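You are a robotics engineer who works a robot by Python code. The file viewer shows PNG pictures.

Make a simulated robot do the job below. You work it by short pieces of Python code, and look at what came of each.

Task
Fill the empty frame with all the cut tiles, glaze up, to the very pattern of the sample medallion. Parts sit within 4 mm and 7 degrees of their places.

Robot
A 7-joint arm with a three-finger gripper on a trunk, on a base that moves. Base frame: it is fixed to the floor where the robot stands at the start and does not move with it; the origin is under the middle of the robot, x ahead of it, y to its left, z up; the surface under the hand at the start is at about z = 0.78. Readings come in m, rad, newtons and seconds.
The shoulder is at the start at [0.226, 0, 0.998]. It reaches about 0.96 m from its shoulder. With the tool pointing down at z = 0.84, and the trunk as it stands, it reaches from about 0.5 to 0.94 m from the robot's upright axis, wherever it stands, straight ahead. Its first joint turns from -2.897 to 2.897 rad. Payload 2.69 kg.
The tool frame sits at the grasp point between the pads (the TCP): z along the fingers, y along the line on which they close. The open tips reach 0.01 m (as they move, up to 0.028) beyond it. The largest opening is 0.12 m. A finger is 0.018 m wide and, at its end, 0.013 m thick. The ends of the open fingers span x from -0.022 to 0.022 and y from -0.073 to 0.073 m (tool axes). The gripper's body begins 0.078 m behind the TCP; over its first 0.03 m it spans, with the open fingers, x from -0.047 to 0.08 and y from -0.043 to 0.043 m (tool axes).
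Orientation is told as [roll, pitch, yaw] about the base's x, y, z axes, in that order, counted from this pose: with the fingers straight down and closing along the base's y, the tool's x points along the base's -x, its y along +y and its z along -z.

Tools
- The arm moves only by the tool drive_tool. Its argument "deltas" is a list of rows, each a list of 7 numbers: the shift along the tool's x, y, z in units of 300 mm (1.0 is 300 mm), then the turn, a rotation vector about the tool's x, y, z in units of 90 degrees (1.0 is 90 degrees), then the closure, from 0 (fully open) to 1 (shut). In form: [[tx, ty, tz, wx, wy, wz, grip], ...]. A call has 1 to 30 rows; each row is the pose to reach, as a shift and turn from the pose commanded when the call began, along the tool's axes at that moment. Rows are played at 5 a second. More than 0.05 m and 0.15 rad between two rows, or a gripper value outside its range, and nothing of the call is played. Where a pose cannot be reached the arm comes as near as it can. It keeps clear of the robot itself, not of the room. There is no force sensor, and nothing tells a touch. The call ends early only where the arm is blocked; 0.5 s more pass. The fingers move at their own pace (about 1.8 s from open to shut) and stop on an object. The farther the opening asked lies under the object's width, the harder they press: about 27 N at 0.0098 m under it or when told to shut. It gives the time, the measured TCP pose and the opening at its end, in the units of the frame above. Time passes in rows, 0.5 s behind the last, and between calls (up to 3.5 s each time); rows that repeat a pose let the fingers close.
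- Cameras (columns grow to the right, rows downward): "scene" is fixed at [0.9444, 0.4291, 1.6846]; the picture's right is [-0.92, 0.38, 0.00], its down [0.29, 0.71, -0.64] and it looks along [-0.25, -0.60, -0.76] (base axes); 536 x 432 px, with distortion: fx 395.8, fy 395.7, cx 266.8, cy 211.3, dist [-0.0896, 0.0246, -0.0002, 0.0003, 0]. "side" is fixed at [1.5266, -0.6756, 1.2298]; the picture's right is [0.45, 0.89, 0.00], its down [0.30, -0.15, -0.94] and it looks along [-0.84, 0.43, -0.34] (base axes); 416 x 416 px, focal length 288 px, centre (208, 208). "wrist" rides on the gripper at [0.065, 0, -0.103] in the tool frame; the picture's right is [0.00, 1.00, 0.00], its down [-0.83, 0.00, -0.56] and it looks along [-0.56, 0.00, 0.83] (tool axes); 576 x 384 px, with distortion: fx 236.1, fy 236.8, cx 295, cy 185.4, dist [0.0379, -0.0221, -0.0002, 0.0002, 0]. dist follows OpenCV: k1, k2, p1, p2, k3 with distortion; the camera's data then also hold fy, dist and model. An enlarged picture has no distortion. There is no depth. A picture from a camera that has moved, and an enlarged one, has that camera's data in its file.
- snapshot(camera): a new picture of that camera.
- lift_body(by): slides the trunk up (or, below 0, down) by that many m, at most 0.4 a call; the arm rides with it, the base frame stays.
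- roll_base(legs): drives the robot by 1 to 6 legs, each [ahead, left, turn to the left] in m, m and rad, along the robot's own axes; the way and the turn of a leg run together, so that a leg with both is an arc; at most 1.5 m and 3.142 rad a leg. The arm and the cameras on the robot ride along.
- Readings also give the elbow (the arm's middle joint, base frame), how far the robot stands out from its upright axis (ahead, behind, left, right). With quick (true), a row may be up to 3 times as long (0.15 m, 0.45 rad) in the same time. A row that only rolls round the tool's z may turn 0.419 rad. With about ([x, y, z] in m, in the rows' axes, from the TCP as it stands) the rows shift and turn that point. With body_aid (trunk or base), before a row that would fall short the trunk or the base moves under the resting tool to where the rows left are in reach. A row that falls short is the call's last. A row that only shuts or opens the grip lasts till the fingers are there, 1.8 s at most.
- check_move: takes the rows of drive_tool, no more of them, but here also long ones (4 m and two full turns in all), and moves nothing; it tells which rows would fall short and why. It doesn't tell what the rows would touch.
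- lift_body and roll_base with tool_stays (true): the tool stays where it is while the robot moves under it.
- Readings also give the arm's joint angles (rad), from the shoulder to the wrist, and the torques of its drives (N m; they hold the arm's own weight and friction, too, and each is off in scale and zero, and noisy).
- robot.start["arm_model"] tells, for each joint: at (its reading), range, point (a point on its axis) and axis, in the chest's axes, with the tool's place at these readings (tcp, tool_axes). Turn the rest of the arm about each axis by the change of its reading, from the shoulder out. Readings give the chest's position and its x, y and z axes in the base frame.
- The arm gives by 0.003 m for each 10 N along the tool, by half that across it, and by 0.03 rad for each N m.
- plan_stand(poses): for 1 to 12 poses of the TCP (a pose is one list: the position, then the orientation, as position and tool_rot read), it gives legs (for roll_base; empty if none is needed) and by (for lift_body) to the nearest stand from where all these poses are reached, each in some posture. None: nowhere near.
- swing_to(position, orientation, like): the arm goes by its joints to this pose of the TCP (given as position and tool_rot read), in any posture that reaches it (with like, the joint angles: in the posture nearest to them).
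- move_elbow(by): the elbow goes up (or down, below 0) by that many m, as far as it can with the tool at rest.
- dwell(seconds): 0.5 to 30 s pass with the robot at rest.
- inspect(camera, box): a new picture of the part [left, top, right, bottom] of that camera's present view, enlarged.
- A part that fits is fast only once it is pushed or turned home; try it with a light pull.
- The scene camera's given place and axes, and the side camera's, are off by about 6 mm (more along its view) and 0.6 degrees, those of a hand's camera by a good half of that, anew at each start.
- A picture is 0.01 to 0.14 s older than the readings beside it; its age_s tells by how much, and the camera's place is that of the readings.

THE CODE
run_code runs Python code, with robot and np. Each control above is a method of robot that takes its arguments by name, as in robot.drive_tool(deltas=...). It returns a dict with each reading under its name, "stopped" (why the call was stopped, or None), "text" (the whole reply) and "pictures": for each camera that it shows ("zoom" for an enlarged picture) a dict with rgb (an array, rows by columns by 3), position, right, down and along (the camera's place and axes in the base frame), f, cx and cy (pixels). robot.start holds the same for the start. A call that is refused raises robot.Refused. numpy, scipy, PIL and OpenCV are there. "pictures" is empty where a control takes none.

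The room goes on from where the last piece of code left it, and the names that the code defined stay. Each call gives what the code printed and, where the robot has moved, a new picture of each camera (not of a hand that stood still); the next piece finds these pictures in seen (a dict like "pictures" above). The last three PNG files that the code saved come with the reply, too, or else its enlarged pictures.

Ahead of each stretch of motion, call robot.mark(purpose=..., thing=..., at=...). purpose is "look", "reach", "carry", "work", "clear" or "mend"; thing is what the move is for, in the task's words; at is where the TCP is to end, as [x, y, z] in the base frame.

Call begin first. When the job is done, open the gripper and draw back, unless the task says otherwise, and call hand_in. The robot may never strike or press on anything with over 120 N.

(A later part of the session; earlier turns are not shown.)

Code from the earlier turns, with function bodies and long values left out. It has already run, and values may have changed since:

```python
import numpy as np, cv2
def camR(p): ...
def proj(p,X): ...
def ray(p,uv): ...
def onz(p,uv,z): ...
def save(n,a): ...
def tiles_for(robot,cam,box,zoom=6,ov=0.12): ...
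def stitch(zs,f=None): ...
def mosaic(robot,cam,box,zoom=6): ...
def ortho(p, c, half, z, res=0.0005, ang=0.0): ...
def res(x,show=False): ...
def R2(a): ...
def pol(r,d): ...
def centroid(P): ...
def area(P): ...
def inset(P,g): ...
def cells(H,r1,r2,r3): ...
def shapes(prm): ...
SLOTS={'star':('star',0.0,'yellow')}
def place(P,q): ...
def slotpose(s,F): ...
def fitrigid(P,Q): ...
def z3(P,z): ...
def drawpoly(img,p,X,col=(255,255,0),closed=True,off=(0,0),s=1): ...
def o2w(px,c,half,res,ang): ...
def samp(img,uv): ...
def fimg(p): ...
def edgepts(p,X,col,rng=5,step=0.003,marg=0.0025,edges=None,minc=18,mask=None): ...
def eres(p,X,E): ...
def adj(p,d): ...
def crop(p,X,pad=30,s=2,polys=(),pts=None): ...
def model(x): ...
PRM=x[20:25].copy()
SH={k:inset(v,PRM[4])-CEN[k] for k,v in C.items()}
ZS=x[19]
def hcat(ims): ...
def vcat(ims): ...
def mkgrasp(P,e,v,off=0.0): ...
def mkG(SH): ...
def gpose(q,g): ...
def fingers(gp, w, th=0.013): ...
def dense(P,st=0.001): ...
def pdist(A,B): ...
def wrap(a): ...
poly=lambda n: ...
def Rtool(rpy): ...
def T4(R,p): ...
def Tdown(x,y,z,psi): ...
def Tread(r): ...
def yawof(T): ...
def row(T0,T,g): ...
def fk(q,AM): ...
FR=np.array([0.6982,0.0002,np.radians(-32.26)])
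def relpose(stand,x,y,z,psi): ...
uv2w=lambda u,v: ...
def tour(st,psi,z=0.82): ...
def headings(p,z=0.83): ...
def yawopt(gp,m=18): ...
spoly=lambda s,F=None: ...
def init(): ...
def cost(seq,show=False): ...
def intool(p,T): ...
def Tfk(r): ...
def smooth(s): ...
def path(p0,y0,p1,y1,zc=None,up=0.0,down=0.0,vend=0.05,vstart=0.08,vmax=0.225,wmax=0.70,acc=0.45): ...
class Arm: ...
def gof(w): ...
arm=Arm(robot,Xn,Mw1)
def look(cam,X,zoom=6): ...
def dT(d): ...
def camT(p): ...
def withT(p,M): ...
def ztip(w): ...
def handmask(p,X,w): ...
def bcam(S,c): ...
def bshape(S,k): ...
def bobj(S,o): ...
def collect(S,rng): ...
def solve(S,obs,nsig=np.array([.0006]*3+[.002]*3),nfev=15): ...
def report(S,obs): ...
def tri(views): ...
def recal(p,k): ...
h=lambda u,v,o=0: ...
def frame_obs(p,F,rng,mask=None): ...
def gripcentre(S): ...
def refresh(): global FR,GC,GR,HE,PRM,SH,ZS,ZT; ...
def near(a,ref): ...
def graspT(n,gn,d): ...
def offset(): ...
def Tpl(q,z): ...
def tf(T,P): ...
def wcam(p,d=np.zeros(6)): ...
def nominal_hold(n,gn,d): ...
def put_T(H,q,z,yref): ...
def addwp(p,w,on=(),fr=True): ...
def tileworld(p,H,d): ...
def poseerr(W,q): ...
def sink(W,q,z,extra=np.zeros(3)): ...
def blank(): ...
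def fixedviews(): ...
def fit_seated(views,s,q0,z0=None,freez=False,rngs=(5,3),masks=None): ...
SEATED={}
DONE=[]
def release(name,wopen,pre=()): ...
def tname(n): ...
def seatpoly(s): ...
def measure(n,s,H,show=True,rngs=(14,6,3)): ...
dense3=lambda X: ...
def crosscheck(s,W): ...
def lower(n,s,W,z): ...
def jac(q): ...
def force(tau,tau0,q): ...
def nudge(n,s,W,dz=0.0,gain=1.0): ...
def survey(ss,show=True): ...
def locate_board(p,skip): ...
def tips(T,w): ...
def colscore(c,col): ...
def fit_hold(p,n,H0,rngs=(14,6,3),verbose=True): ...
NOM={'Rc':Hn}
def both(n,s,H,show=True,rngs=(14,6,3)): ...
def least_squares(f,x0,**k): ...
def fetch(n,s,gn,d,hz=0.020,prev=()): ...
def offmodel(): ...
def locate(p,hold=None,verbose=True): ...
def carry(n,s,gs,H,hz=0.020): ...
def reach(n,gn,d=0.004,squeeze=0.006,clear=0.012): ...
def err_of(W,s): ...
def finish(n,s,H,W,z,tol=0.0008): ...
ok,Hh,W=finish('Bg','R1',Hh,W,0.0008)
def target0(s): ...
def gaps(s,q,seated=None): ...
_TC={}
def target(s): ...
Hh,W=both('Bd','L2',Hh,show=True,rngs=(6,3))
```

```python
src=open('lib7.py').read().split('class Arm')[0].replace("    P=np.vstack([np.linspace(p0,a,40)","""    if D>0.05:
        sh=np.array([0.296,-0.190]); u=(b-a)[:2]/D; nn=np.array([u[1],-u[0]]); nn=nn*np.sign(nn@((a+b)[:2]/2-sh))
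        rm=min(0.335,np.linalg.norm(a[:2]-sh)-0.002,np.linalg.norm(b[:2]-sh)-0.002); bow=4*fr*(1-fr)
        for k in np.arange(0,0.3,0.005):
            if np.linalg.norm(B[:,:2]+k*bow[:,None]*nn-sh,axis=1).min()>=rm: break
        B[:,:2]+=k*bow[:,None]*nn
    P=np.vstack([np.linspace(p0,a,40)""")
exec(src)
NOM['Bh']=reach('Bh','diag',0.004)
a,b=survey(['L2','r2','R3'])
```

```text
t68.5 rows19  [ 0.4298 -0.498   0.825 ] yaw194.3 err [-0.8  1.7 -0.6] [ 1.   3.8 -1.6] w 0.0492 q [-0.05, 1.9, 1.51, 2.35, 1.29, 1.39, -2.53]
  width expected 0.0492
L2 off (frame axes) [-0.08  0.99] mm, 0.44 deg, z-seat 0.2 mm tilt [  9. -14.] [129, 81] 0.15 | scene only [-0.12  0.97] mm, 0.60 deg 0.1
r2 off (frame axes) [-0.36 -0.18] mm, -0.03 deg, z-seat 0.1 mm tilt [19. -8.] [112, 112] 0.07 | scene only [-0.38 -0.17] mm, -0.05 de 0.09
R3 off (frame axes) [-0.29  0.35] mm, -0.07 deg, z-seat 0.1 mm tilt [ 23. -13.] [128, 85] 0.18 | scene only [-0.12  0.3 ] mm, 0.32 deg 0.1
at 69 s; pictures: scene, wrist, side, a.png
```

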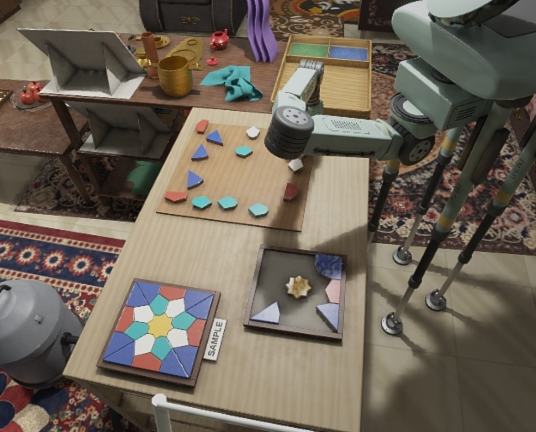

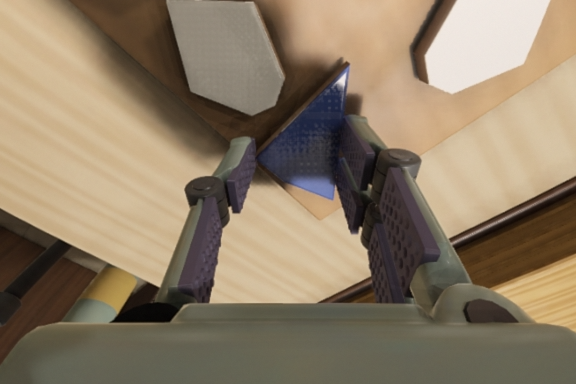

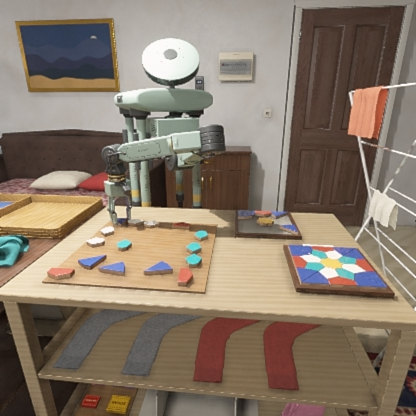

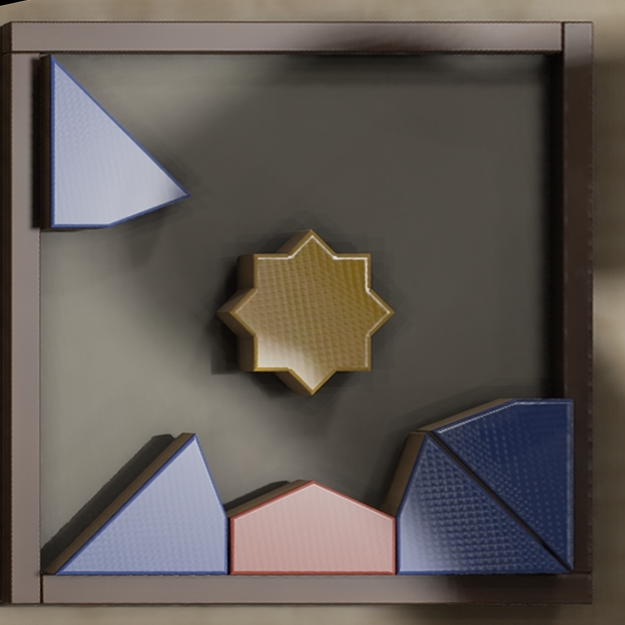

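```python
p=mosaic(robot,'wrist',[192,32,384,224],zoom=3); Hh=fit_hold(p,'Bh',NOM['Bh'])
carry('Bh','R0','diag',Hh); Hh,W=both('Bh','R0',Hh)
assert err_of(W,'R0')[0]<0.004
ok,Hh,W=finish('Bh','R0',Hh,W,0.0005)
if ok: Hh,W=fetch('Bc','L1','diag',0.0035,prev=['R0'])
```

```text
hold: n 107 mad 0.09 d [-0.3  0.5 -0.2 -0.3  0.2  0.9] depth 3.8
t72.2 rows16  [ 0.7466 -0.0921  0.8464] yaw102.7 err [-0.5 -0.7 -1. ] [ 1.4  2.1 -0.7] w 0.0492 q [-1.18, 1.68, 1.43, 1.92, 1.42, 1.66, 0.6]
   tq [-0.23, 14.13, -11.27, -2.41, -0.08, -0.22, -0.14]
  hold: n 129 mad 0.09 d [-0.2  0.4 -0.6 15.5 -9.2 -1.9] depth 3.4
  locate d [ 1.  -1.3 -0.8 -1.6  0.4 -0.5] rim 77 all 117 mad 0.12
   R0 off (frame axes) [ 1.56 -0.14] mm, -0.21 deg, z-seat 18.3 mm tilt [-14. -11.]
   seen minus commanded [-1.3 -2.3 -1. ] -0.1
   fixed: [ 1.46 -0.2 ] mm, -0.22 deg, z-seat 19.1 mm [93, 99] 0.17
t73.3 rows4  [ 0.7447 -0.0917  0.829 ] yaw102.9 err [-1.2 -1.4 -0.2] [ 1.7  2.7 -4.2] w 0.0492 q [-1.19, 1.66, 1.46, 1.94, 1.44, 1.64, 0.59]
   tq [0.0, 14.54, -11.32, -1.57, -0.11, -0.26, -0.15]
  hold: n 129 mad 0.10 d [ -0.2   0.4  -0.6  16.7 -10.5  -2.1] depth 3.4
  locate d [ 1.1 -0.2 -0.4  0.5  0.5 -1.2] rim 78 all 110 mad 0.11
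   R0 off (frame axes) [-0.87 -0.32] mm, -0.17 deg, z-seat 1.1 mm tilt [-15. -10.]
   seen minus commanded [-2.2 -2.1  0. ] -2.9
   fixed: [-0.93 -0.28] mm, -0.15 deg, z-seat 2.4 mm [86, 100] 0.16
NOT RELEASED 0.0009486238819466336 0.0010585948333193818
at 73 s; pictures: scene, wrist, side, a.png
```

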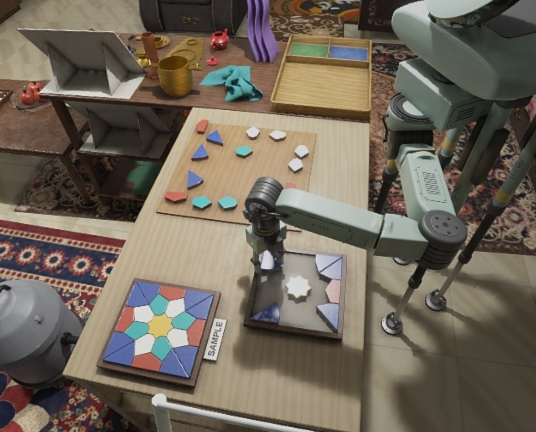

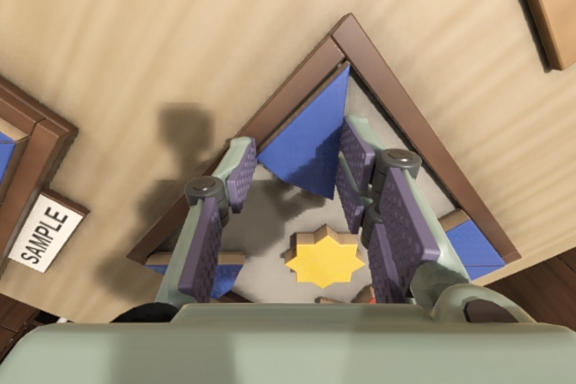

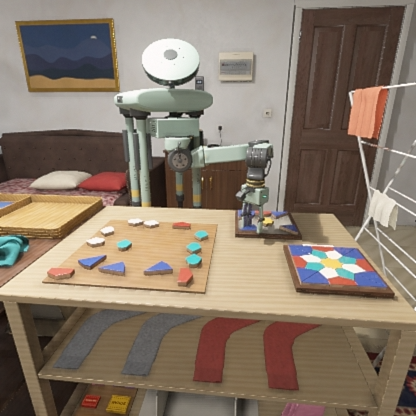

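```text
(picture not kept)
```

```python
def lower(n,s,W,z,gain=0.72):
    q=target(s); q2=q.copy(); q2[:2]=W[:2,3]+gain*(q[:2]-W[:2,3]); y=np.arctan2(W[1,0],W[0,0]); q2[2]=y+0.8*wrap(q[2]-y)
    T_=arm.T; arm.T=arm.Tv; Ts,t2=sink(W,q2,z-0.0005); arm.T=T_
    robot.mark(purpose='carry',thing=tname(n),at=t2.tolist())
    r=arm.play(Ts,[arm.g]*len(Ts)); assert not r['stopped']
def finish(n,s,H,W,z,tol=0.0007):
    assert err_of(W,s)[0]<0.004 and np.linalg.norm(W[:2,2])<0.04
    lower(n,s,W,ZS+z); print('   tq',arm.last['joint torques'])
    H,W=both(n,s,H,show=False,rngs=(6,3)); e,em=err_of(W,s)
    ok=e<tol and W[2,3]-ZS<z+0.0018 and np.linalg.norm(W[:2,2])<0.04
    if ok: release(tname(n),arm.last['gripper_width']+0.008); DONE.append(n)
    else: print('NOT RELEASED',e,em)
    return ok,H,W
lower('Bh','R0',W,ZS+0.0010,0.8); Hh,W=both('Bh','R0',Hh,show=False,rngs=(6,3))
assert err_of(W,'R0')[0]<0.0008
release('blue tile',0.0492+0.008); DONE.append('Bh')
Hh,W=fetch('Bc','L1','diag',0.0035,prev=['R0'])
```

```text
t73.8 rows1  [ 0.746  -0.0905  0.8281] yaw103.0 err [-0.6 -0.   0.2] [1.9 2.2 2.4] w 0.0492 q [-1.19, 1.66, 1.46, 1.94, 1.44, 1.64, 0.58]
  hold: n 129 mad 0.11 d [-0.2  0.4 -0.6 14.2 -9.9 -1.6] depth 3.4
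  locate d [ 2.1 -0.5 -0.3  0.1  0.4 -1.2] rim 78 all 110 mad 0.11
   R0 off (frame axes) [-0.91  0.64] mm, 0.37 deg, z-seat -0.0 mm tilt [-14.  -9.]
   seen minus commanded [-2.5 -1.   0.1] 3.7
   fixed: [-0.83  0.2 ] mm, 0.26 deg, z-seat 1.0 mm [85, 106] 0.15
Traceback (most recent call last):
  File "code49", line 15, in <module>
    assert err_of(W,'R0')[0]<0.0008
           ^^^^^^^^^^^^^^^^^^^^^^^^
AssertionError
at 74 s; pictures: scene, wrist, side, a.png
```

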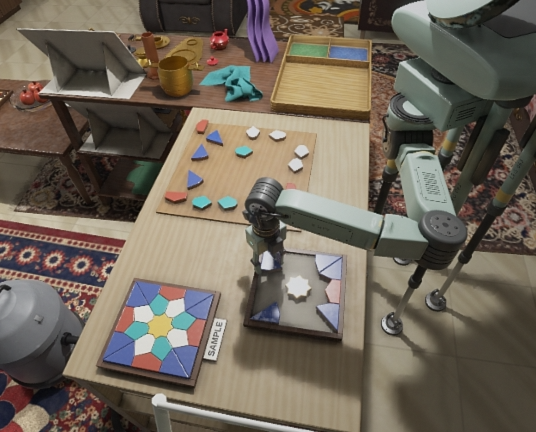

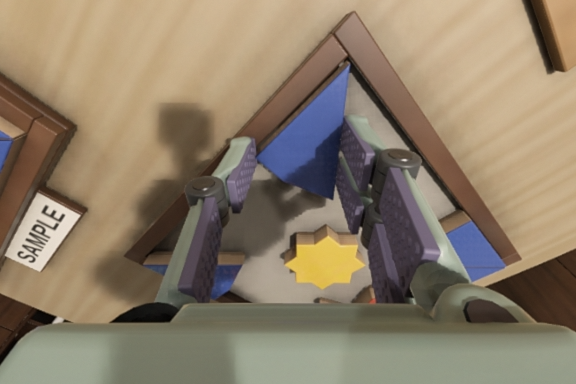

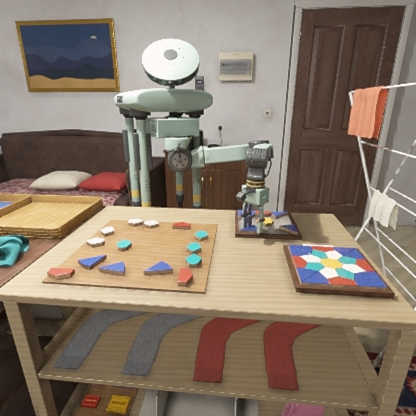

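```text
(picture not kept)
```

```python
release('blue tile',0.0492+0.008); DONE.append('Bh')
Hh,W=fetch('Bc','L1','diag',0.0035,prev=['R0'])
print([(a,round(b*1e3,2)) for a,b in gaps('L1',target('L1'))])
```

```text
t75.5 rows5  [ 0.7458 -0.0907  0.8572] yaw103.0 err [-0.8 -0.2  1.3] [3.1 1.5 2.2] w 0.0577 q [-1.19, 1.7, 1.42, 1.92, 1.4, 1.67, 0.59]
t79.8 rows18  [ 0.7209 -0.6472  0.8253] yaw86.7 err [-0.2 -0.7 -0.7] [5.2 1.9 0.6] w 0.0496 q [0.2, 1.72, 1.62, 1.23, 1.41, 1.58, 0.2]
  width expected 0.0492
R0 off (frame axes) [-1.05  0.27] mm, 0.69 deg, z-seat -0.3 mm tilt [ 7. -1.] [130, 129] 0.11 | scene only [-1.12  0.43] mm, 0.75 de 0.15
  hold: n 128 mad 0.23 d [-0.2 -0.8  0.2  1.1 32.2  5.8] depth 3.7
t84.4 rows21  [0.7018 0.1022 0.8468] yaw102.4 err [-0.7 -1.1 -0.9] [ 2.2  0.3 -0.7] w 0.0496 q [-1.52, 1.67, 1.43, 1.78, 1.44, 1.68, 1.08]
   tq [-0.46, 15.45, -11.5, -1.98, -0.02, -0.28, -0.21]
  hold: n 121 mad 0.17 d [-0.4 -0.8 -0.  -9.7 -0.4  2.5] depth 3.4
  locate d [ 1.7  0.1 -1.1 -0.2  2.8 -0.4] rim 64 all 144 mad 0.15
   L1 off (frame axes) [ 0.06 -0.7 ] mm, -0.13 deg, z-seat 19.8 mm tilt [-6.  3.]
   seen minus commanded [-2.6 -2.   0.1] 1.2
   fixed: [ 0.15 -1.03] mm, -0.18 deg, z-seat 19.8 mm [40, 121] 0.28
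[('R2', np.float64(1.53)), ('R2', np.float64(1.28)), ('rim', np.float64(0.88)), ('rim', np.float64(0.88))]
at 84 s; pictures: scene, wrist, side, a.png
```

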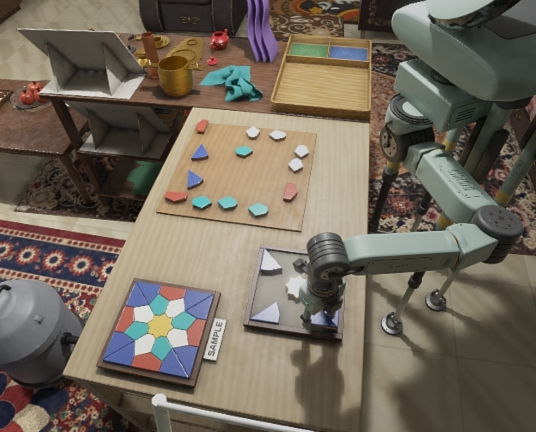

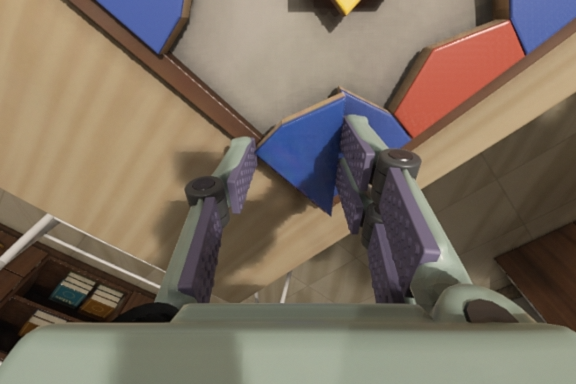

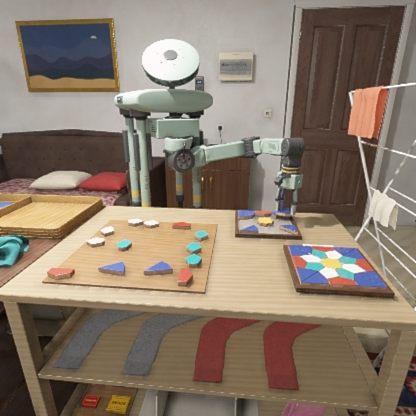

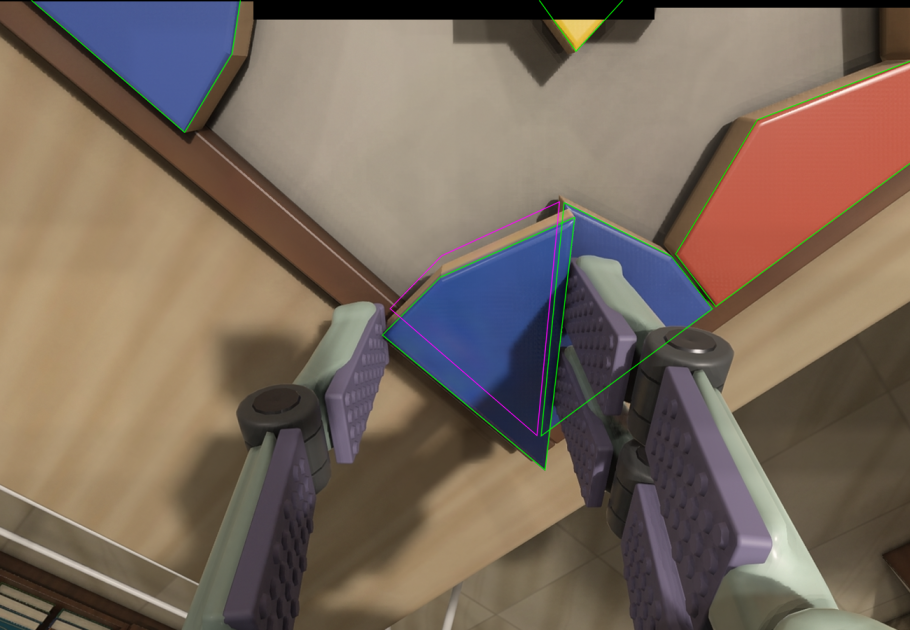

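```python
BIAS={'L1':[-0.0004,0.0]}
_target=target
def target(s):
    q=_target(s)
    if s in BIAS and s not in SEATED: q[:2]+=R2(FR[2])@BIAS[s]
    return q
ok,Hh,W=finish('Bc','L1',Hh,W,0.0068,tol=0.0011)
if ok: Hh,W=fetch('Bb','L0','rim',0.0035,prev=['L1','R2'])
```

```text
t85.2 rows3  [0.702  0.1052 0.8343] yaw102.5 err [-0.6  1.2  0. ] [ 1.   1.2 -2. ] w 0.0496 q [-1.52, 1.66, 1.45, 1.78, 1.46, 1.66, 1.08]
   tq [0.52, 15.84, -11.58, -2.08, -0.1, -0.24, -0.1]
  hold: n 129 mad 0.17 d [ -0.4  -0.8  -0.1 -17.8   0.3   2.7] depth 3.4
  locate d [ 1.8 -1.6 -1.7 -0.9  0.3 -1.7] rim 71 all 150 mad 0.22
   L1 off (frame axes) [0.37 0.83] mm, -0.10 deg, z-seat 6.7 mm tilt [-14.   8.]
   seen minus commanded [-1.9 -1.3  0.6] -0.4
   fixed: [0.03 0.22] mm, -0.67 deg, z-seat 6.8 mm [66, 121] 0.24
t87.1 rows5  [0.7034 0.1043 0.8622] yaw102.5 err [ 0.8  0.4 -0.1] [ 2.9 -1.2 -0.9] w 0.0575 q [-1.52, 1.69, 1.41, 1.77, 1.42, 1.7, 1.08]
t91.9 rows21  [ 0.7915 -0.5729  0.8253] yaw92.4 err [-0.1  1.  -0.1] [ 4.  -1.3  2.7] w 0.0568 q [0.05, 1.74, 1.64, 1.22, 1.4, 1.57, 0.27]
  width expected 0.0569
L1 off (frame axes) [ 0.45 -0.12] mm, 0.29 deg, z-seat -0.6 mm tilt [  2. -14.] [130, 119] 0.15 | scene only [0.43 0.09] mm, 0.46 deg 0.12
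R2 off (frame axes) [-0.33 -0.41] mm, 0.05 deg, z-seat 0.1 mm tilt [12. -8.] [130, 81] 0.09 | scene only [-0.36 -0.33] mm, 0.16 deg 0.07
  hold: n 113 mad 0.11 d [-0.1  1.6 -0.7  1.   8.4 -1.8] depth 2.8
t96.9 rows22  [0.7896 0.0001 0.8467] yaw237.9 err [-0.1  0.7 -1.2] [ 6.4 -0.6  1.6] w 0.0568 q [-1.21, 1.86, 1.61, 1.67, 1.3, 1.5, -1.46]
   tq [0.58, 15.96, -11.02, -4.05, -0.05, -0.2, -0.11]
  hold: n 130 mad 0.17 d [-0.1  1.6 -0.4  0.5  0.4 -0.9] depth 3.1
  locate d [1.6 2.9 0.1 0.9 1.7 0.8] rim 142 all 408 mad 0.24
   L0 off (frame axes) [-0.1  0.4] mm, 0.16 deg, z-seat 20.5 mm tilt [-3. -7.]
   seen minus commanded [ 0.1 -2.3  0.3] 1.9
   fixed: [-0.08  0.34] mm, 0.15 deg, z-seat 20.7 mm [99, 54] 0.11
at 97 s; pictures: scene, wrist, side, a.png
```

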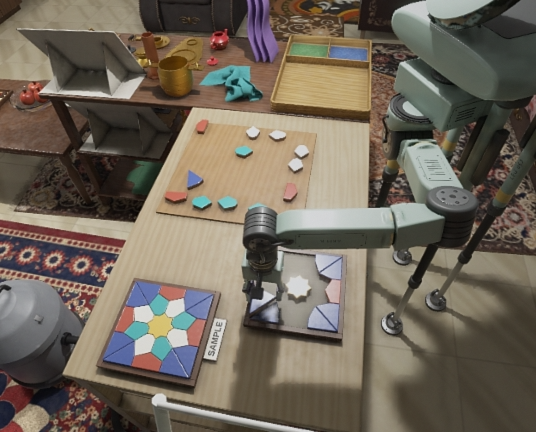

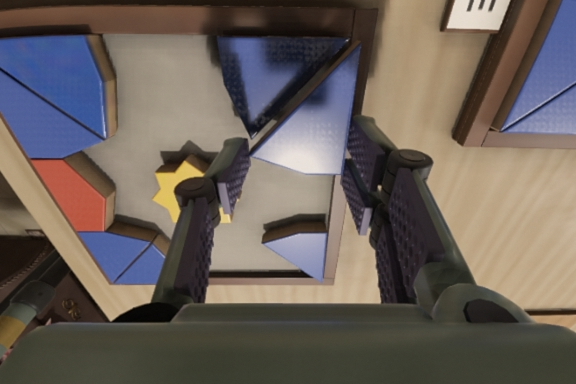

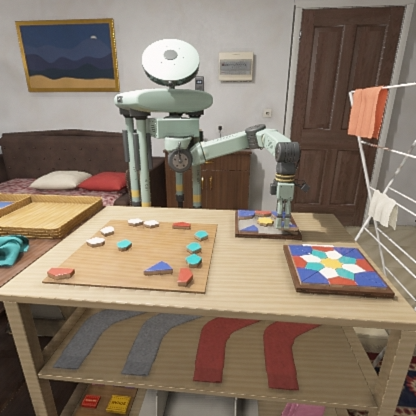

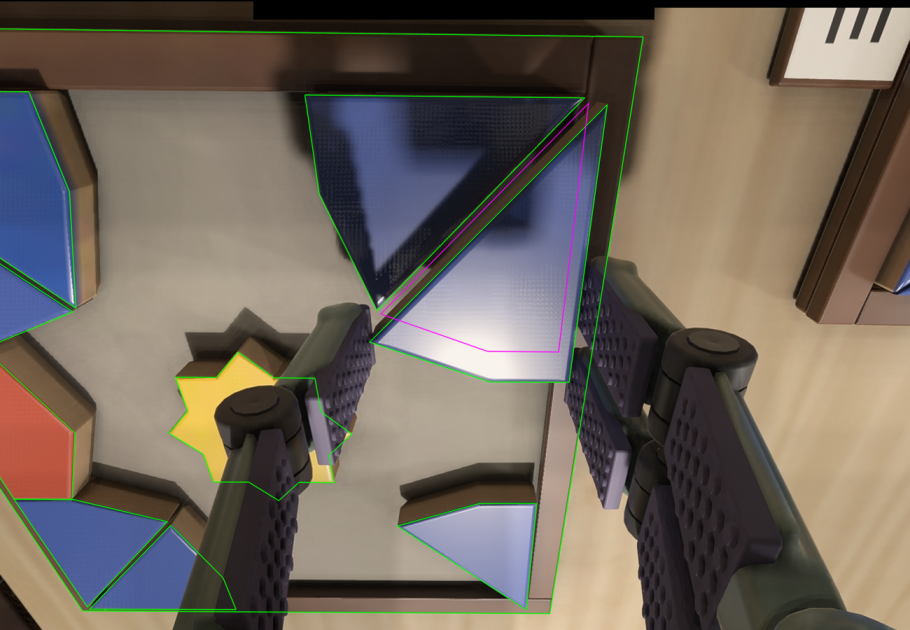

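```python
ok,Hh,W=finish('Bb','L0',Hh,W,0.0065,tol=0.0011)
if ok:
    Hh,W=fetch('Rd','r0','long',0.004,prev=['L0','R1'])
    print([(a,round(b*1e3,2)) for a,b in gaps('r0',target('r0'))])
```

```text
t98.2 rows4  [ 0.7896 -0.      0.8334] yaw237.7 err [-0.1  0.8  0.1] [ 6.2 -0.4  3.2] w 0.0568 q [-1.21, 1.84, 1.63, 1.68, 1.32, 1.48, -1.46]
   tq [0.6, 15.71, -10.81, -3.82, -0.02, -0.14, -0.09]
  hold: n 130 mad 0.11 d [-0.2  1.7 -0.2  0.5  0.3 -1.7] depth 3.3
  locate d [1.8 2.8 1.5 1.3 0.6 0.9] rim 107 all 357 mad 0.33
   L0 off (frame axes) [-0.11 -0.26] mm, 0.03 deg, z-seat 6.1 mm tilt [-2. -7.]
   seen minus commanded [-0.1 -2.8  0.3] 2.7
   fixed: [-0.14 -0.29] mm, 0.01 deg, z-seat 6.1 mm [98, 44] 0.1
t99.8 rows5  [ 0.7881 -0.0008  0.8611] yaw237.7 err [-1.6  0.1 -0.2] [-0.9  1.9  3.4] w 0.0646 q [-1.21, 1.87, 1.59, 1.66, 1.27, 1.52, -1.44]
t103.2 rows14  [ 0.5774 -0.2997  0.8251] yaw235.3 err [-1.2  3.2 -0.9] [1.5 5.2 5.7] w 0.0381 q [-0.89, 1.92, 1.48, 2.44, 1.27, 1.37, -2.51]
  width expected 0.0379
L0 off (frame axes) [-0.55 -0.64] mm, 0.29 deg, z-seat -0.2 mm tilt [ 6. -3.] [130, 95] 0.11 | scene only [-0.6  -0.61] mm, 0.36 deg 0.05
R1 off (frame axes) [-0.34  0.44] mm, -0.08 deg, z-seat -0.1 mm tilt [5. 1.] [130, 97] 0.05 | scene only [-0.35  0.51] mm, -0.02 de 0.04
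  hold: n 101 mad 0.20 d [-0.1 -1.7 -1.2 -7.2 -2.7  0.8] depth 2.8
t106.0 rows12  [ 0.7714 -0.043   0.8495] yaw238.0 err [-1.9  1.1  0.5] [1.1 5.1 4.2] w 0.0377 q [-1.2, 1.75, 1.49, 1.79, 1.38, 1.62, -1.61]
   tq [-0.18, 15.59, -11.52, -2.77, -0.01, -0.32, -0.18]
  hold: n 111 mad 0.09 d [-0.1 -1.8 -5.2 -8.5  0.1 -1. ] depth -1.2
  locate d [ 1.6  2.3  0.8  0.9 -0.6  0.9] rim 100 all 377 mad 0.25
   r0 off (frame axes) [-2.14 -0.33] mm, 0.05 deg, z-seat 16.9 mm tilt [9. 5.]
   seen minus commanded [-1.8 -1.7  1.1] 3.2
   fixed: [-2.04  0.3 ] mm, 0.18 deg, z-seat 18.5 mm [73, 58] 0.11
[('rim', np.float64(0.79)), ('rim', np.float64(1.14)), ('L0', np.float64(0.6)), ('L0', np.float64(0.58)), ('R0', np.float64(0.68)), ('R0', np.float64(0.5))]
at 106 s; pictures: scene, wrist, side, a.png
```

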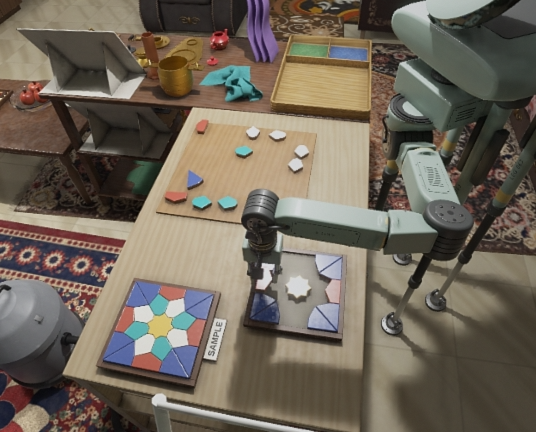

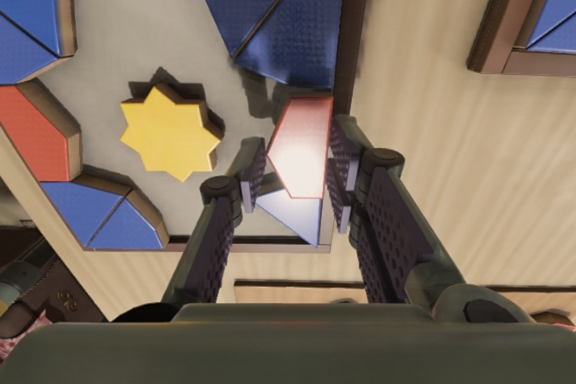

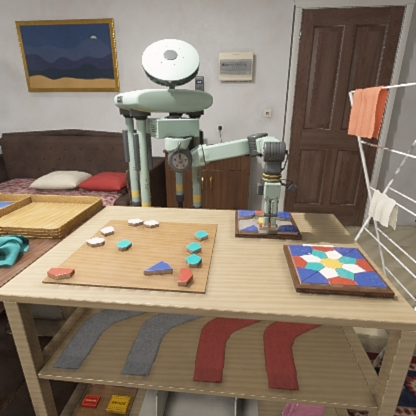

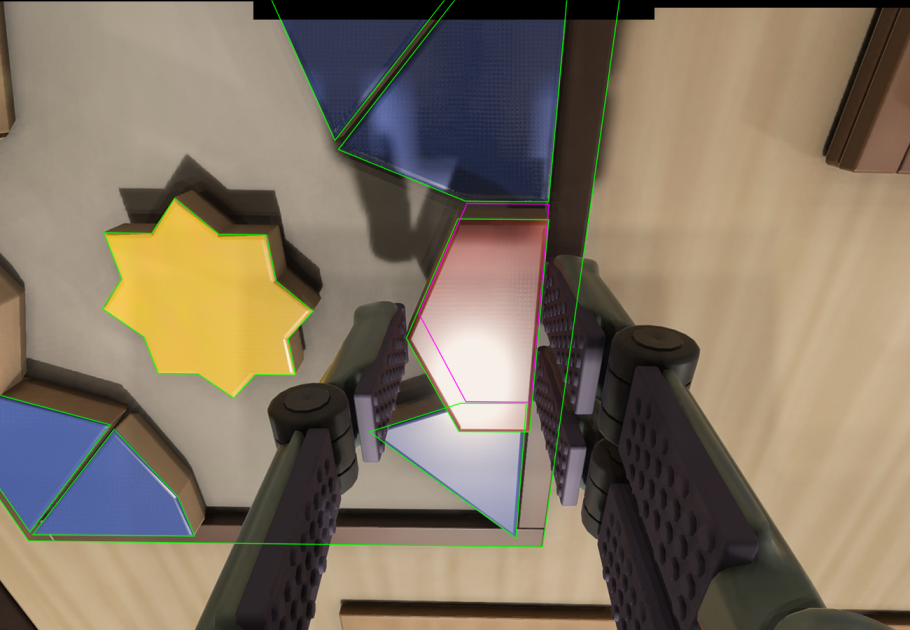

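```python
Hh,W=both('Rd','r0',Hh,show=False,rngs=(6,3))
vs=arm.vs; X=tf(W,z3(SH['red'],0))
z=robot.inspect(camera='wrist',box=[225,85,381,213])['pictures']['zoom']
save('a.png',hcat([crop(vs[1],np.vstack([X,X+[0,0,.02],X-[0,0,.025]]),30,4),cv2.resize(z['rgb'],None,fx=1.5,fy=1.5,interpolation=cv2.INTER_CUBIC)]))
```

```text
hold: n 110 mad 0.08 d [-0.1 -1.8 -5.2 -7.8 -0.2 -0.9] depth -1.2
  locate d [ 1.6  2.3  0.8  0.8 -0.7  0.8] rim 101 all 378 mad 0.26
   r0 off (frame axes) [-2.16 -0.33] mm, 0.06 deg, z-seat 16.9 mm tilt [9. 5.]
   seen minus commanded [-1.8 -1.7  1. ] 3.2
   fixed: [-2.04  0.29] mm, 0.21 deg, z-seat 18.5 mm [73, 58] 0.11
at 106 s; pictures: a.png
```

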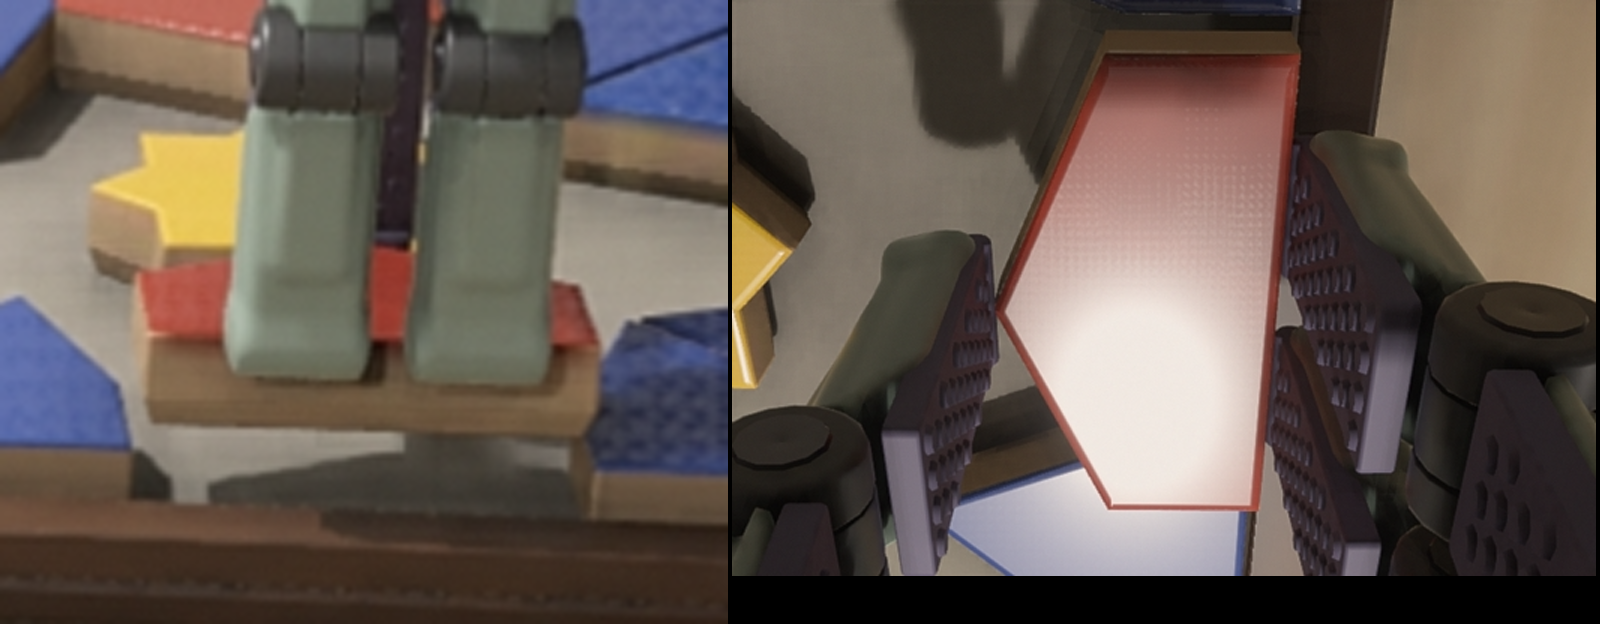

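```python
vs=arm.vs; W2,nn,m=fit_seated(vs,'r0',np.r_[W[:2,3],np.arctan2(W[1,0],W[0,0])],z0=W[2,3],freez=True,rngs=(3,3))
W=W.copy(); W[:3,3]=0.3*W[:3,3]+0.7*W2[:3,3]
lower('Rd','r0',W,ZS+0.0008,0.8); print('   tq',arm.last['joint torques'])
Hh,W=both('Rd','r0',Hh,show=True,rngs=(6,3))
```

```text
t107.1 rows4  [ 0.7736 -0.0445  0.8319] yaw237.9 err [-1.   0.6  0.8] [2.1 4.2 5.1] w 0.0377 q [-1.2, 1.73, 1.52, 1.79, 1.4, 1.59, -1.61]
   tq [-0.01, 14.97, -10.72, -2.51, -0.17, -0.37, -0.12]
  hold: n 112 mad 0.12 d [ -0.1  -1.8  -5.2 -13.3  -1.4  -1.3] depth -1.2
  locate d [ 2.   1.6  1.2 -0.1 -2.6  0.8] rim 81 all 331 mad 0.39
   r0 off (frame axes) [ 0.65 -0.15] mm, -0.03 deg, z-seat -1.4 mm tilt [12.  9.]
   seen minus commanded [-0.6 -2.1  0.7] 3.0
   fixed: [0.44 0.67] mm, 0.23 deg, z-seat 0.7 mm [77, 58] 0.1
at 107 s; pictures: scene, wrist, side, a.png
```

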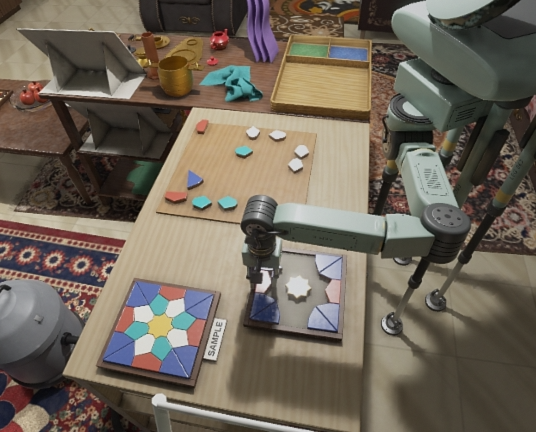

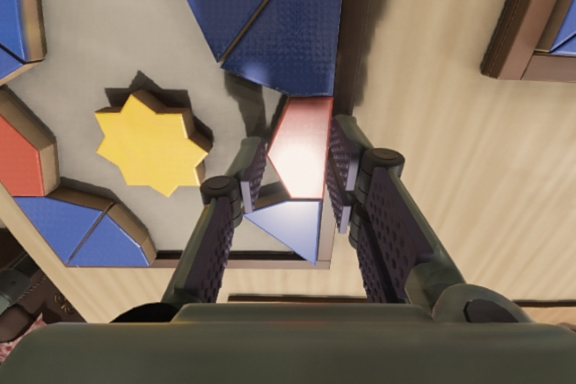

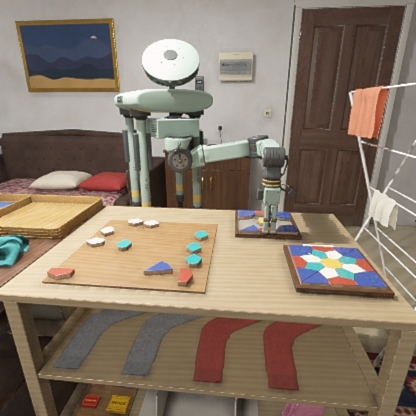

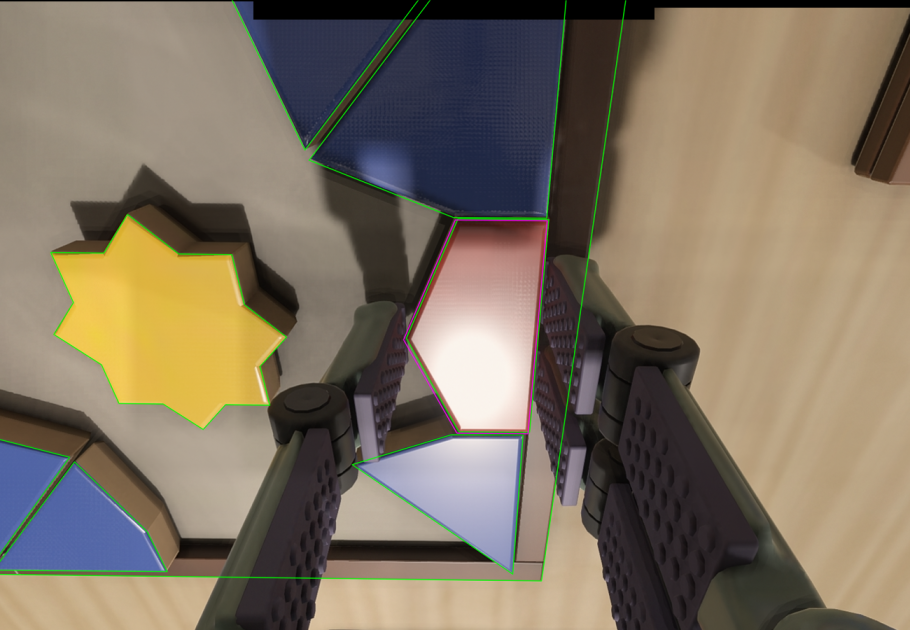

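```python
def reach(n,gn,d=0.004,squeeze=0.007,clear=0.012):
    Tg,yg,g=graspT(n,gn,d); z0=arm.Tc[2,3]; f,yw,c=offmodel(); off=-np.r_[0.6*c[:2]+R2(yg)@c[2:],0.0]
    P,Y=path(arm.Tc[:3,3],arm.yaw,Tg[:3,3]+off,yg-yw,zc=0.875,up=max(0.001,0.85-z0),down=0.022,vstart=0.12)
    assert len(P)<=27,len(P)
    Ts=[Tdown(*p,y) for p,y in zip(P,Y)]; go=gof(g['w']+clear); gs=[go]*len(P)
    if abs(go-arm.g)*0.12<0.0035: go=gof(max(0.12*(1-arm.g),g['w']+clear-0.002)) if 0.12*(1-arm.g)>=g['w']+clear-0.002 else gof(0.12*(1-arm.g)+0.0035); gs=[go]*len(P)
    Ts+=[Ts[-1]]*3; gs+=[go,gof(g['w']-squeeze),gof(g['w']-squeeze)]
    c=arm.play(Ts,gs,dry=True)
    if c!='every row is in reach': print(c); raise RuntimeError('not in reach')
    robot.mark(purpose='reach',thing=tname(n),at=Tg[:3,3].tolist())
    r=arm.play(Ts,gs); print('  width expected %.4f'%g['w'])
    assert not r['stopped'] and abs(r['gripper_width']-g['w'])<0.003
    return nominal_hold(n,gn,d)
release('red tile',0.0377+0.008); DONE.append('Rd')
NOM['Rb']=reach('Rb','rev',0.0045)
a,b=survey(['r0','L0','R0'],show=False)
p=mosaic(robot,'wrist',[192,64,384,256],zoom=3); Hh=fit_hold(p,'Rb',NOM['Rb'])
sd=recal(look('side',arm.T[:3,3]-[0,0,0.02]),'sd')
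save('a.png',hcat([p['rgb'][:500],sd['rgb']]))
```

```text
t108.8 rows5  [ 0.7748 -0.0473  0.8601] yaw237.9 err [ 0.1 -2.1  1.1] [2.1 4.4 2.9] w 0.0453 q [-1.19, 1.76, 1.48, 1.77, 1.36, 1.62, -1.61]
t113.9 rows22  [ 0.738  -0.7256  0.8238] yaw237.7 err [-1.3  1.2 -1.8] [ 3.2 -1.1  1.5] w 0.0368 q [0.52, 1.72, 1.72, 0.72, 1.37, 1.59, -2.24]
  width expected 0.0363
r0 off (frame axes) [0.41 0.42] mm, 0.26 deg, z-seat -0.1 mm tilt [10. -7.] [112, 112] 0.09 | scene only [0.4  0.33] mm, 0.25 de 0.05
L0 off (frame axes) [-0.57 -0.59] mm, 0.36 deg, z-seat -0.3 mm tilt [ 5. -3.] [130, 94] 0.08 | scene only [-0.64 -0.57] mm, 0.40 de 0.06
R0 off (frame axes) [-1.06  0.36] mm, 0.71 deg, z-seat -0.2 mm tilt [10.  2.] [130, 130] 0.13 | scene only [-1.11  0.42] mm, 0.72 de 0.16
  hold: n 98 mad 0.17 d [ -0.    1.3  -0.2   9.4 -36.   -7.8] depth 4.3
at 114 s; pictures: scene, wrist, side, a.png
```

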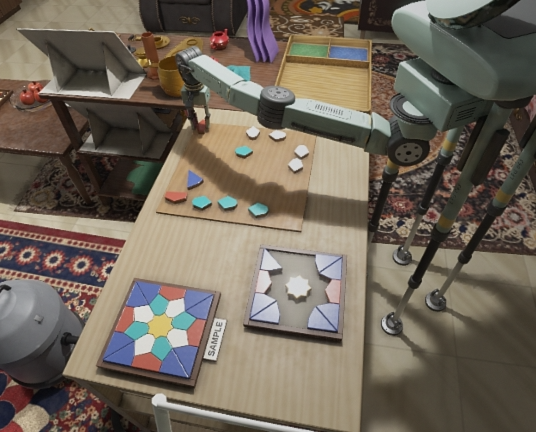

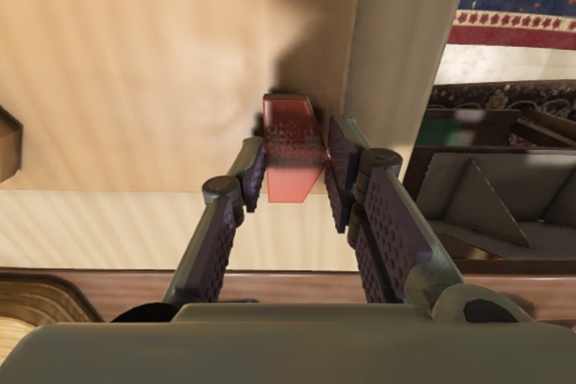

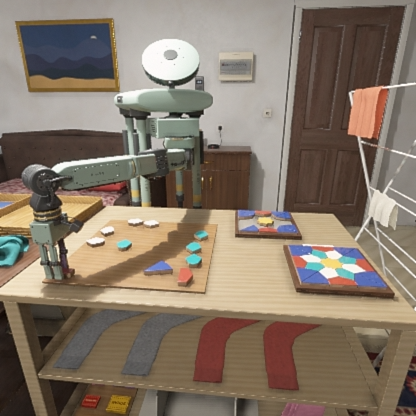

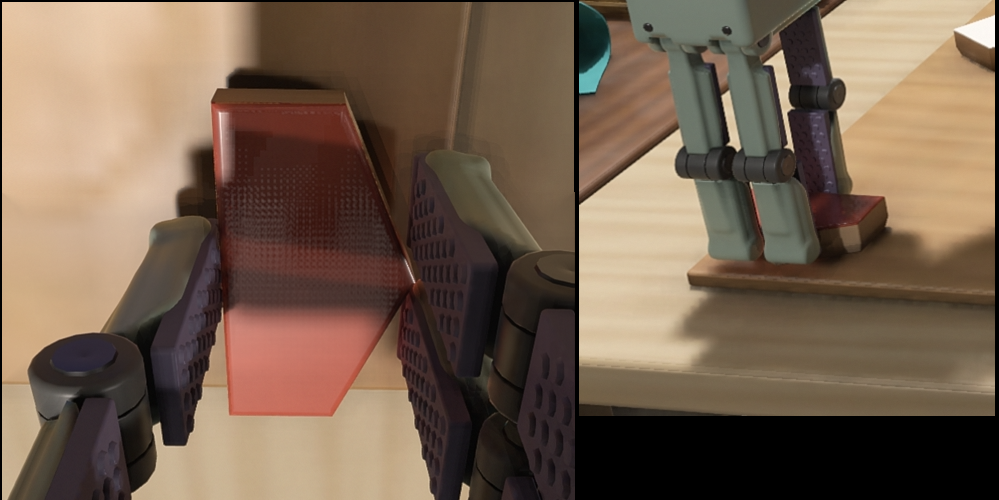

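```python
carry('Rb','r1','rev',Hh); Hh,W=both('Rb','r1',Hh); print([(a,round(b*1e3,2)) for a,b in gaps('r1',target('r1'))])
```

```text
t118.9 rows22  [0.7463 0.0734 0.8468] yaw148.1 err [-1.2  0.6 -0.5] [4.6 1.2 0.6] w 0.0366 q [-1.38, 1.66, 1.43, 1.7, 1.47, 1.7, 0.22]
   tq [-0.25, 16.15, -11.27, -1.76, -0.17, -0.28, -0.11]
  hold: n 104 mad 0.35 d [ -0.    1.6  -1.3  34.5 -23.8  -3.2] depth 3.2
  locate d [ 3.4  0.6 -0.6  4.2 -0.9 -1.5] rim 61 all 261 mad 0.40
   r1 off (frame axes) [-0.93 -0.14] mm, 0.25 deg, z-seat 18.6 mm tilt [ 14. -42.]
   seen minus commanded [-2.7 -2.3  0.1] 1.5
   fixed: [-0.16 -0.6 ] mm, 0.58 deg, z-seat 20.0 mm [55, 96] 0.2
[('rim', np.float64(0.87)), ('rim', np.float64(0.87)), ('L1', np.float64(1.26)), ('L1', np.float64(1.07)), ('R1', np.float64(0.8)), ('R1', np.float64(0.81))]
at 119 s; pictures: scene, wrist, side, a.png
```

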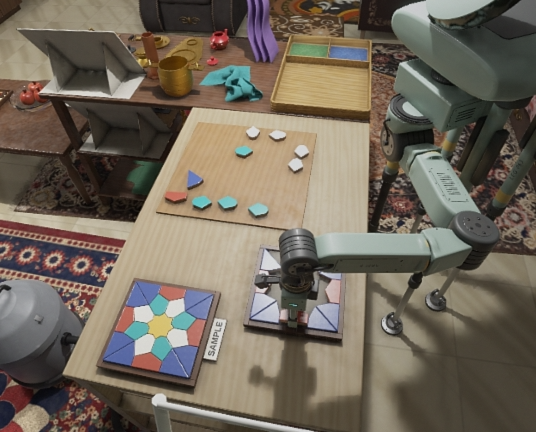

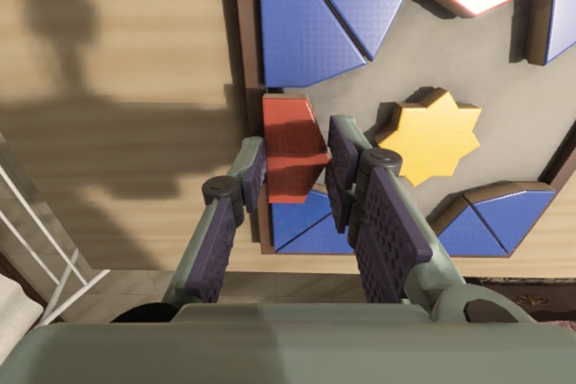

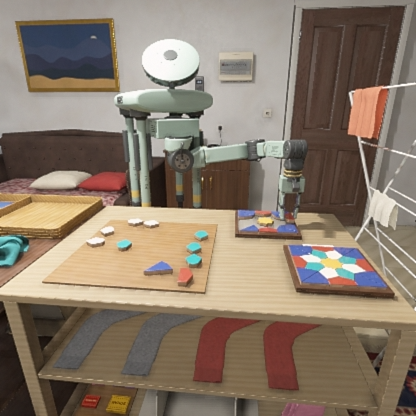

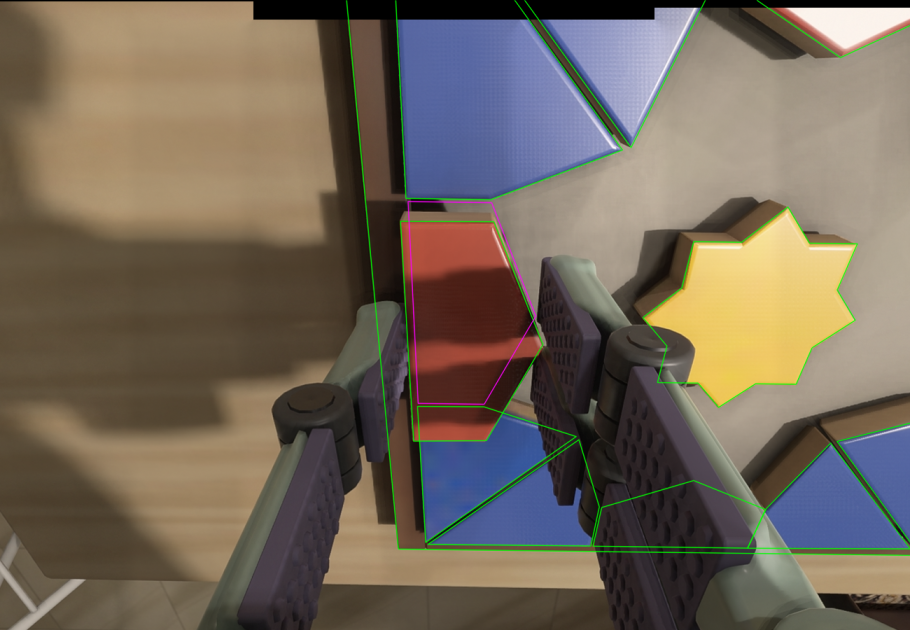

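```python
def both(n,s,H,show=True,rngs=(14,6,3)):
    H,W=measure(n,s,H,show,rngs)
    vs=[recal(look(c,W[:3,3]),k) for c,k in(('scene','sc'),('side','sd'))]
    W2,nn,m=fit_seated(vs,s,np.r_[W[:2,3],np.arctan2(W[1,0],W[0,0])],z0=W[2,3],freez=True,rngs=(3,3)); print('   fixed:',poseerr(W2,target(s))[17:],nn,round(m,2))
    arm.vs=vs
    if min(nn)>30 and m<0.3 and np.linalg.norm(W2[:3,3]-W[:3,3])<0.003:
        W=W.copy(); W[:3,3]+=(0.7 if n[0]=='R' else 0.5)*(W2[:3,3]-W[:3,3])
    if not show: blank()
    return H,W
def finish(n,s,H,W,z,tol=0.0011):
    assert err_of(W,s)[0]<0.004 and np.linalg.norm(W[:2,2])<0.06
    lower(n,s,W,ZS+z); print('   tq',arm.last['joint torques'])
    H,W=both(n,s,H,show=False,rngs=(6,3)); e,em=err_of(W,s)
    ok=e<tol and W[2,3]-ZS<z+0.0018 and np.linalg.norm(W[:2,2])<0.06
    if ok: release(tname(n),arm.last['gripper_width']+0.008); DONE.append(n)
    else: print('NOT RELEASED',e,em)
    return ok,H,W
Hh,W=both('Rb','r1',Hh,show=False,rngs=(6,3))
ok,Hh,W=finish('Rb','r1',Hh,W,0.0009)
if ok:
    Hh,W=fetch('Ra','r3','long',0.0045,prev=['r1','L1','R1'])
    print([(a,round(b*1e3,2)) for a,b in gaps('r3',target('r3'))])
```

```text
hold: n 101 mad 0.33 d [ -0.    1.6  -1.2  33.4 -20.3  -3.4] depth 3.3
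  locate d [ 3.4  0.5 -0.5  3.3 -0.8 -1.3] rim 64 all 264 mad 0.40
   r1 off (frame axes) [-0.91 -0.18] mm, 0.23 deg, z-seat 18.6 mm tilt [ 15. -39.]
   seen minus commanded [-2.7 -2.3 -0. ] 1.3
   fixed: [-0.16 -0.56] mm, 0.51 deg, z-seat 20.0 mm [57, 93] 0.2
t120.1 rows4  [0.7462 0.073  0.8266] yaw147.9 err [-1.7  0.2 -1.5] [ 4.8 -0.2  5.2] w 0.0366 q [-1.38, 1.63, 1.45, 1.71, 1.5, 1.68, 0.22]
   tq [0.13, 16.37, -11.35, -1.32, -0.05, -0.3, -0.15]
  hold: n 110 mad 0.24 d [ -0.    1.5  -0.9  26.2 -21.8  -6. ] depth 3.6
  locate d [ 2.2  0.9 -2.2  0.2  1.7  1.4] rim 42 all 225 mad 0.47
   r1 off (frame axes) [-0.5   0.26] mm, 0.10 deg, z-seat 0.6 mm tilt [ 11. -35.]
   seen minus commanded [-2.5 -2.2  0.8] 4.9
   fixed: [-0.16 -0.09] mm, -0.07 deg, z-seat 1.9 mm [57, 86] 0.23
t121.7 rows5  [0.7466 0.0737 0.8563] yaw147.9 err [-1.2  0.9  0.2] [4.5 0.5 4.4] w 0.0448 q [-1.38, 1.67, 1.42, 1.69, 1.46, 1.71, 0.22]
t125.9 rows18  [ 0.9081 -0.4246  0.8234] yaw151.9 err [-0.9  0.1 -2.2] [0.5 0.8 1.4] w 0.0383 q [-0.16, 1.68, 1.58, 1.04, 1.48, 1.62, -0.4]
  width expected 0.0379
r1 off (frame axes) [ 0.05 -0.1 ] mm, 0.96 deg, z-seat -0.2 mm tilt [-0.  1.] [112, 112] 0.06 | scene only [0.04 0.01] mm, 0.92 de 0.07
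L1 off (frame axes) [ 0.05 -0.04] mm, 0.43 deg, z-seat -0.4 mm tilt [ -9. -13.] [130, 121] 0.18 | scene only [0.08 0.07] mm, 0.43 deg 0.12
R1 off (frame axes) [-0.46  0.43] mm, 0.00 deg, z-seat -0.0 mm tilt [3. 4.] [130, 95] 0.11 | scene only [-0.43  0.49] mm, 0.02 de 0.07
  hold: n 93 mad 0.16 d [ -0.1   0.1   0.4 -16.7  -0.6   1.8] depth 4.9
t129.1 rows14  [ 0.6528 -0.0731  0.8455] yaw147.5 err [-1.7 -1.  -1.1] [5.6 4.6 3.1] w 0.0383 q [-1.43, 1.68, 1.38, 2.22, 1.37, 1.66, -0.24]
   tq [0.36, 12.08, -9.96, -2.91, -0.07, -0.28, -0.11]
  hold: n 91 mad 0.24 d [ -0.1   0.1   0.3 -17.5   0.6  -0.2] depth 4.8
  locate d [ 2.5  0.5 -0.3  3.2 -0.3 -1.1] rim 100 all 370 mad 0.27
   r3 off (frame axes) [-0.53 -1.11] mm, -0.03 deg, z-seat 18.7 mm tilt [ 16. -15.]
   seen minus commanded [-3.  -3.1 -0.8] 3.8
   fixed: [-0.06 -1.04] mm, -0.46 deg, z-seat 19.5 mm [57, 89] 0.26
[('rim', np.float64(0.87)), ('rim', np.float64(0.87)), ('R3', np.float64(1.28)), ('R3', np.float64(1.15))]
at 129 s; pictures: scene, wrist, side, a.png
```

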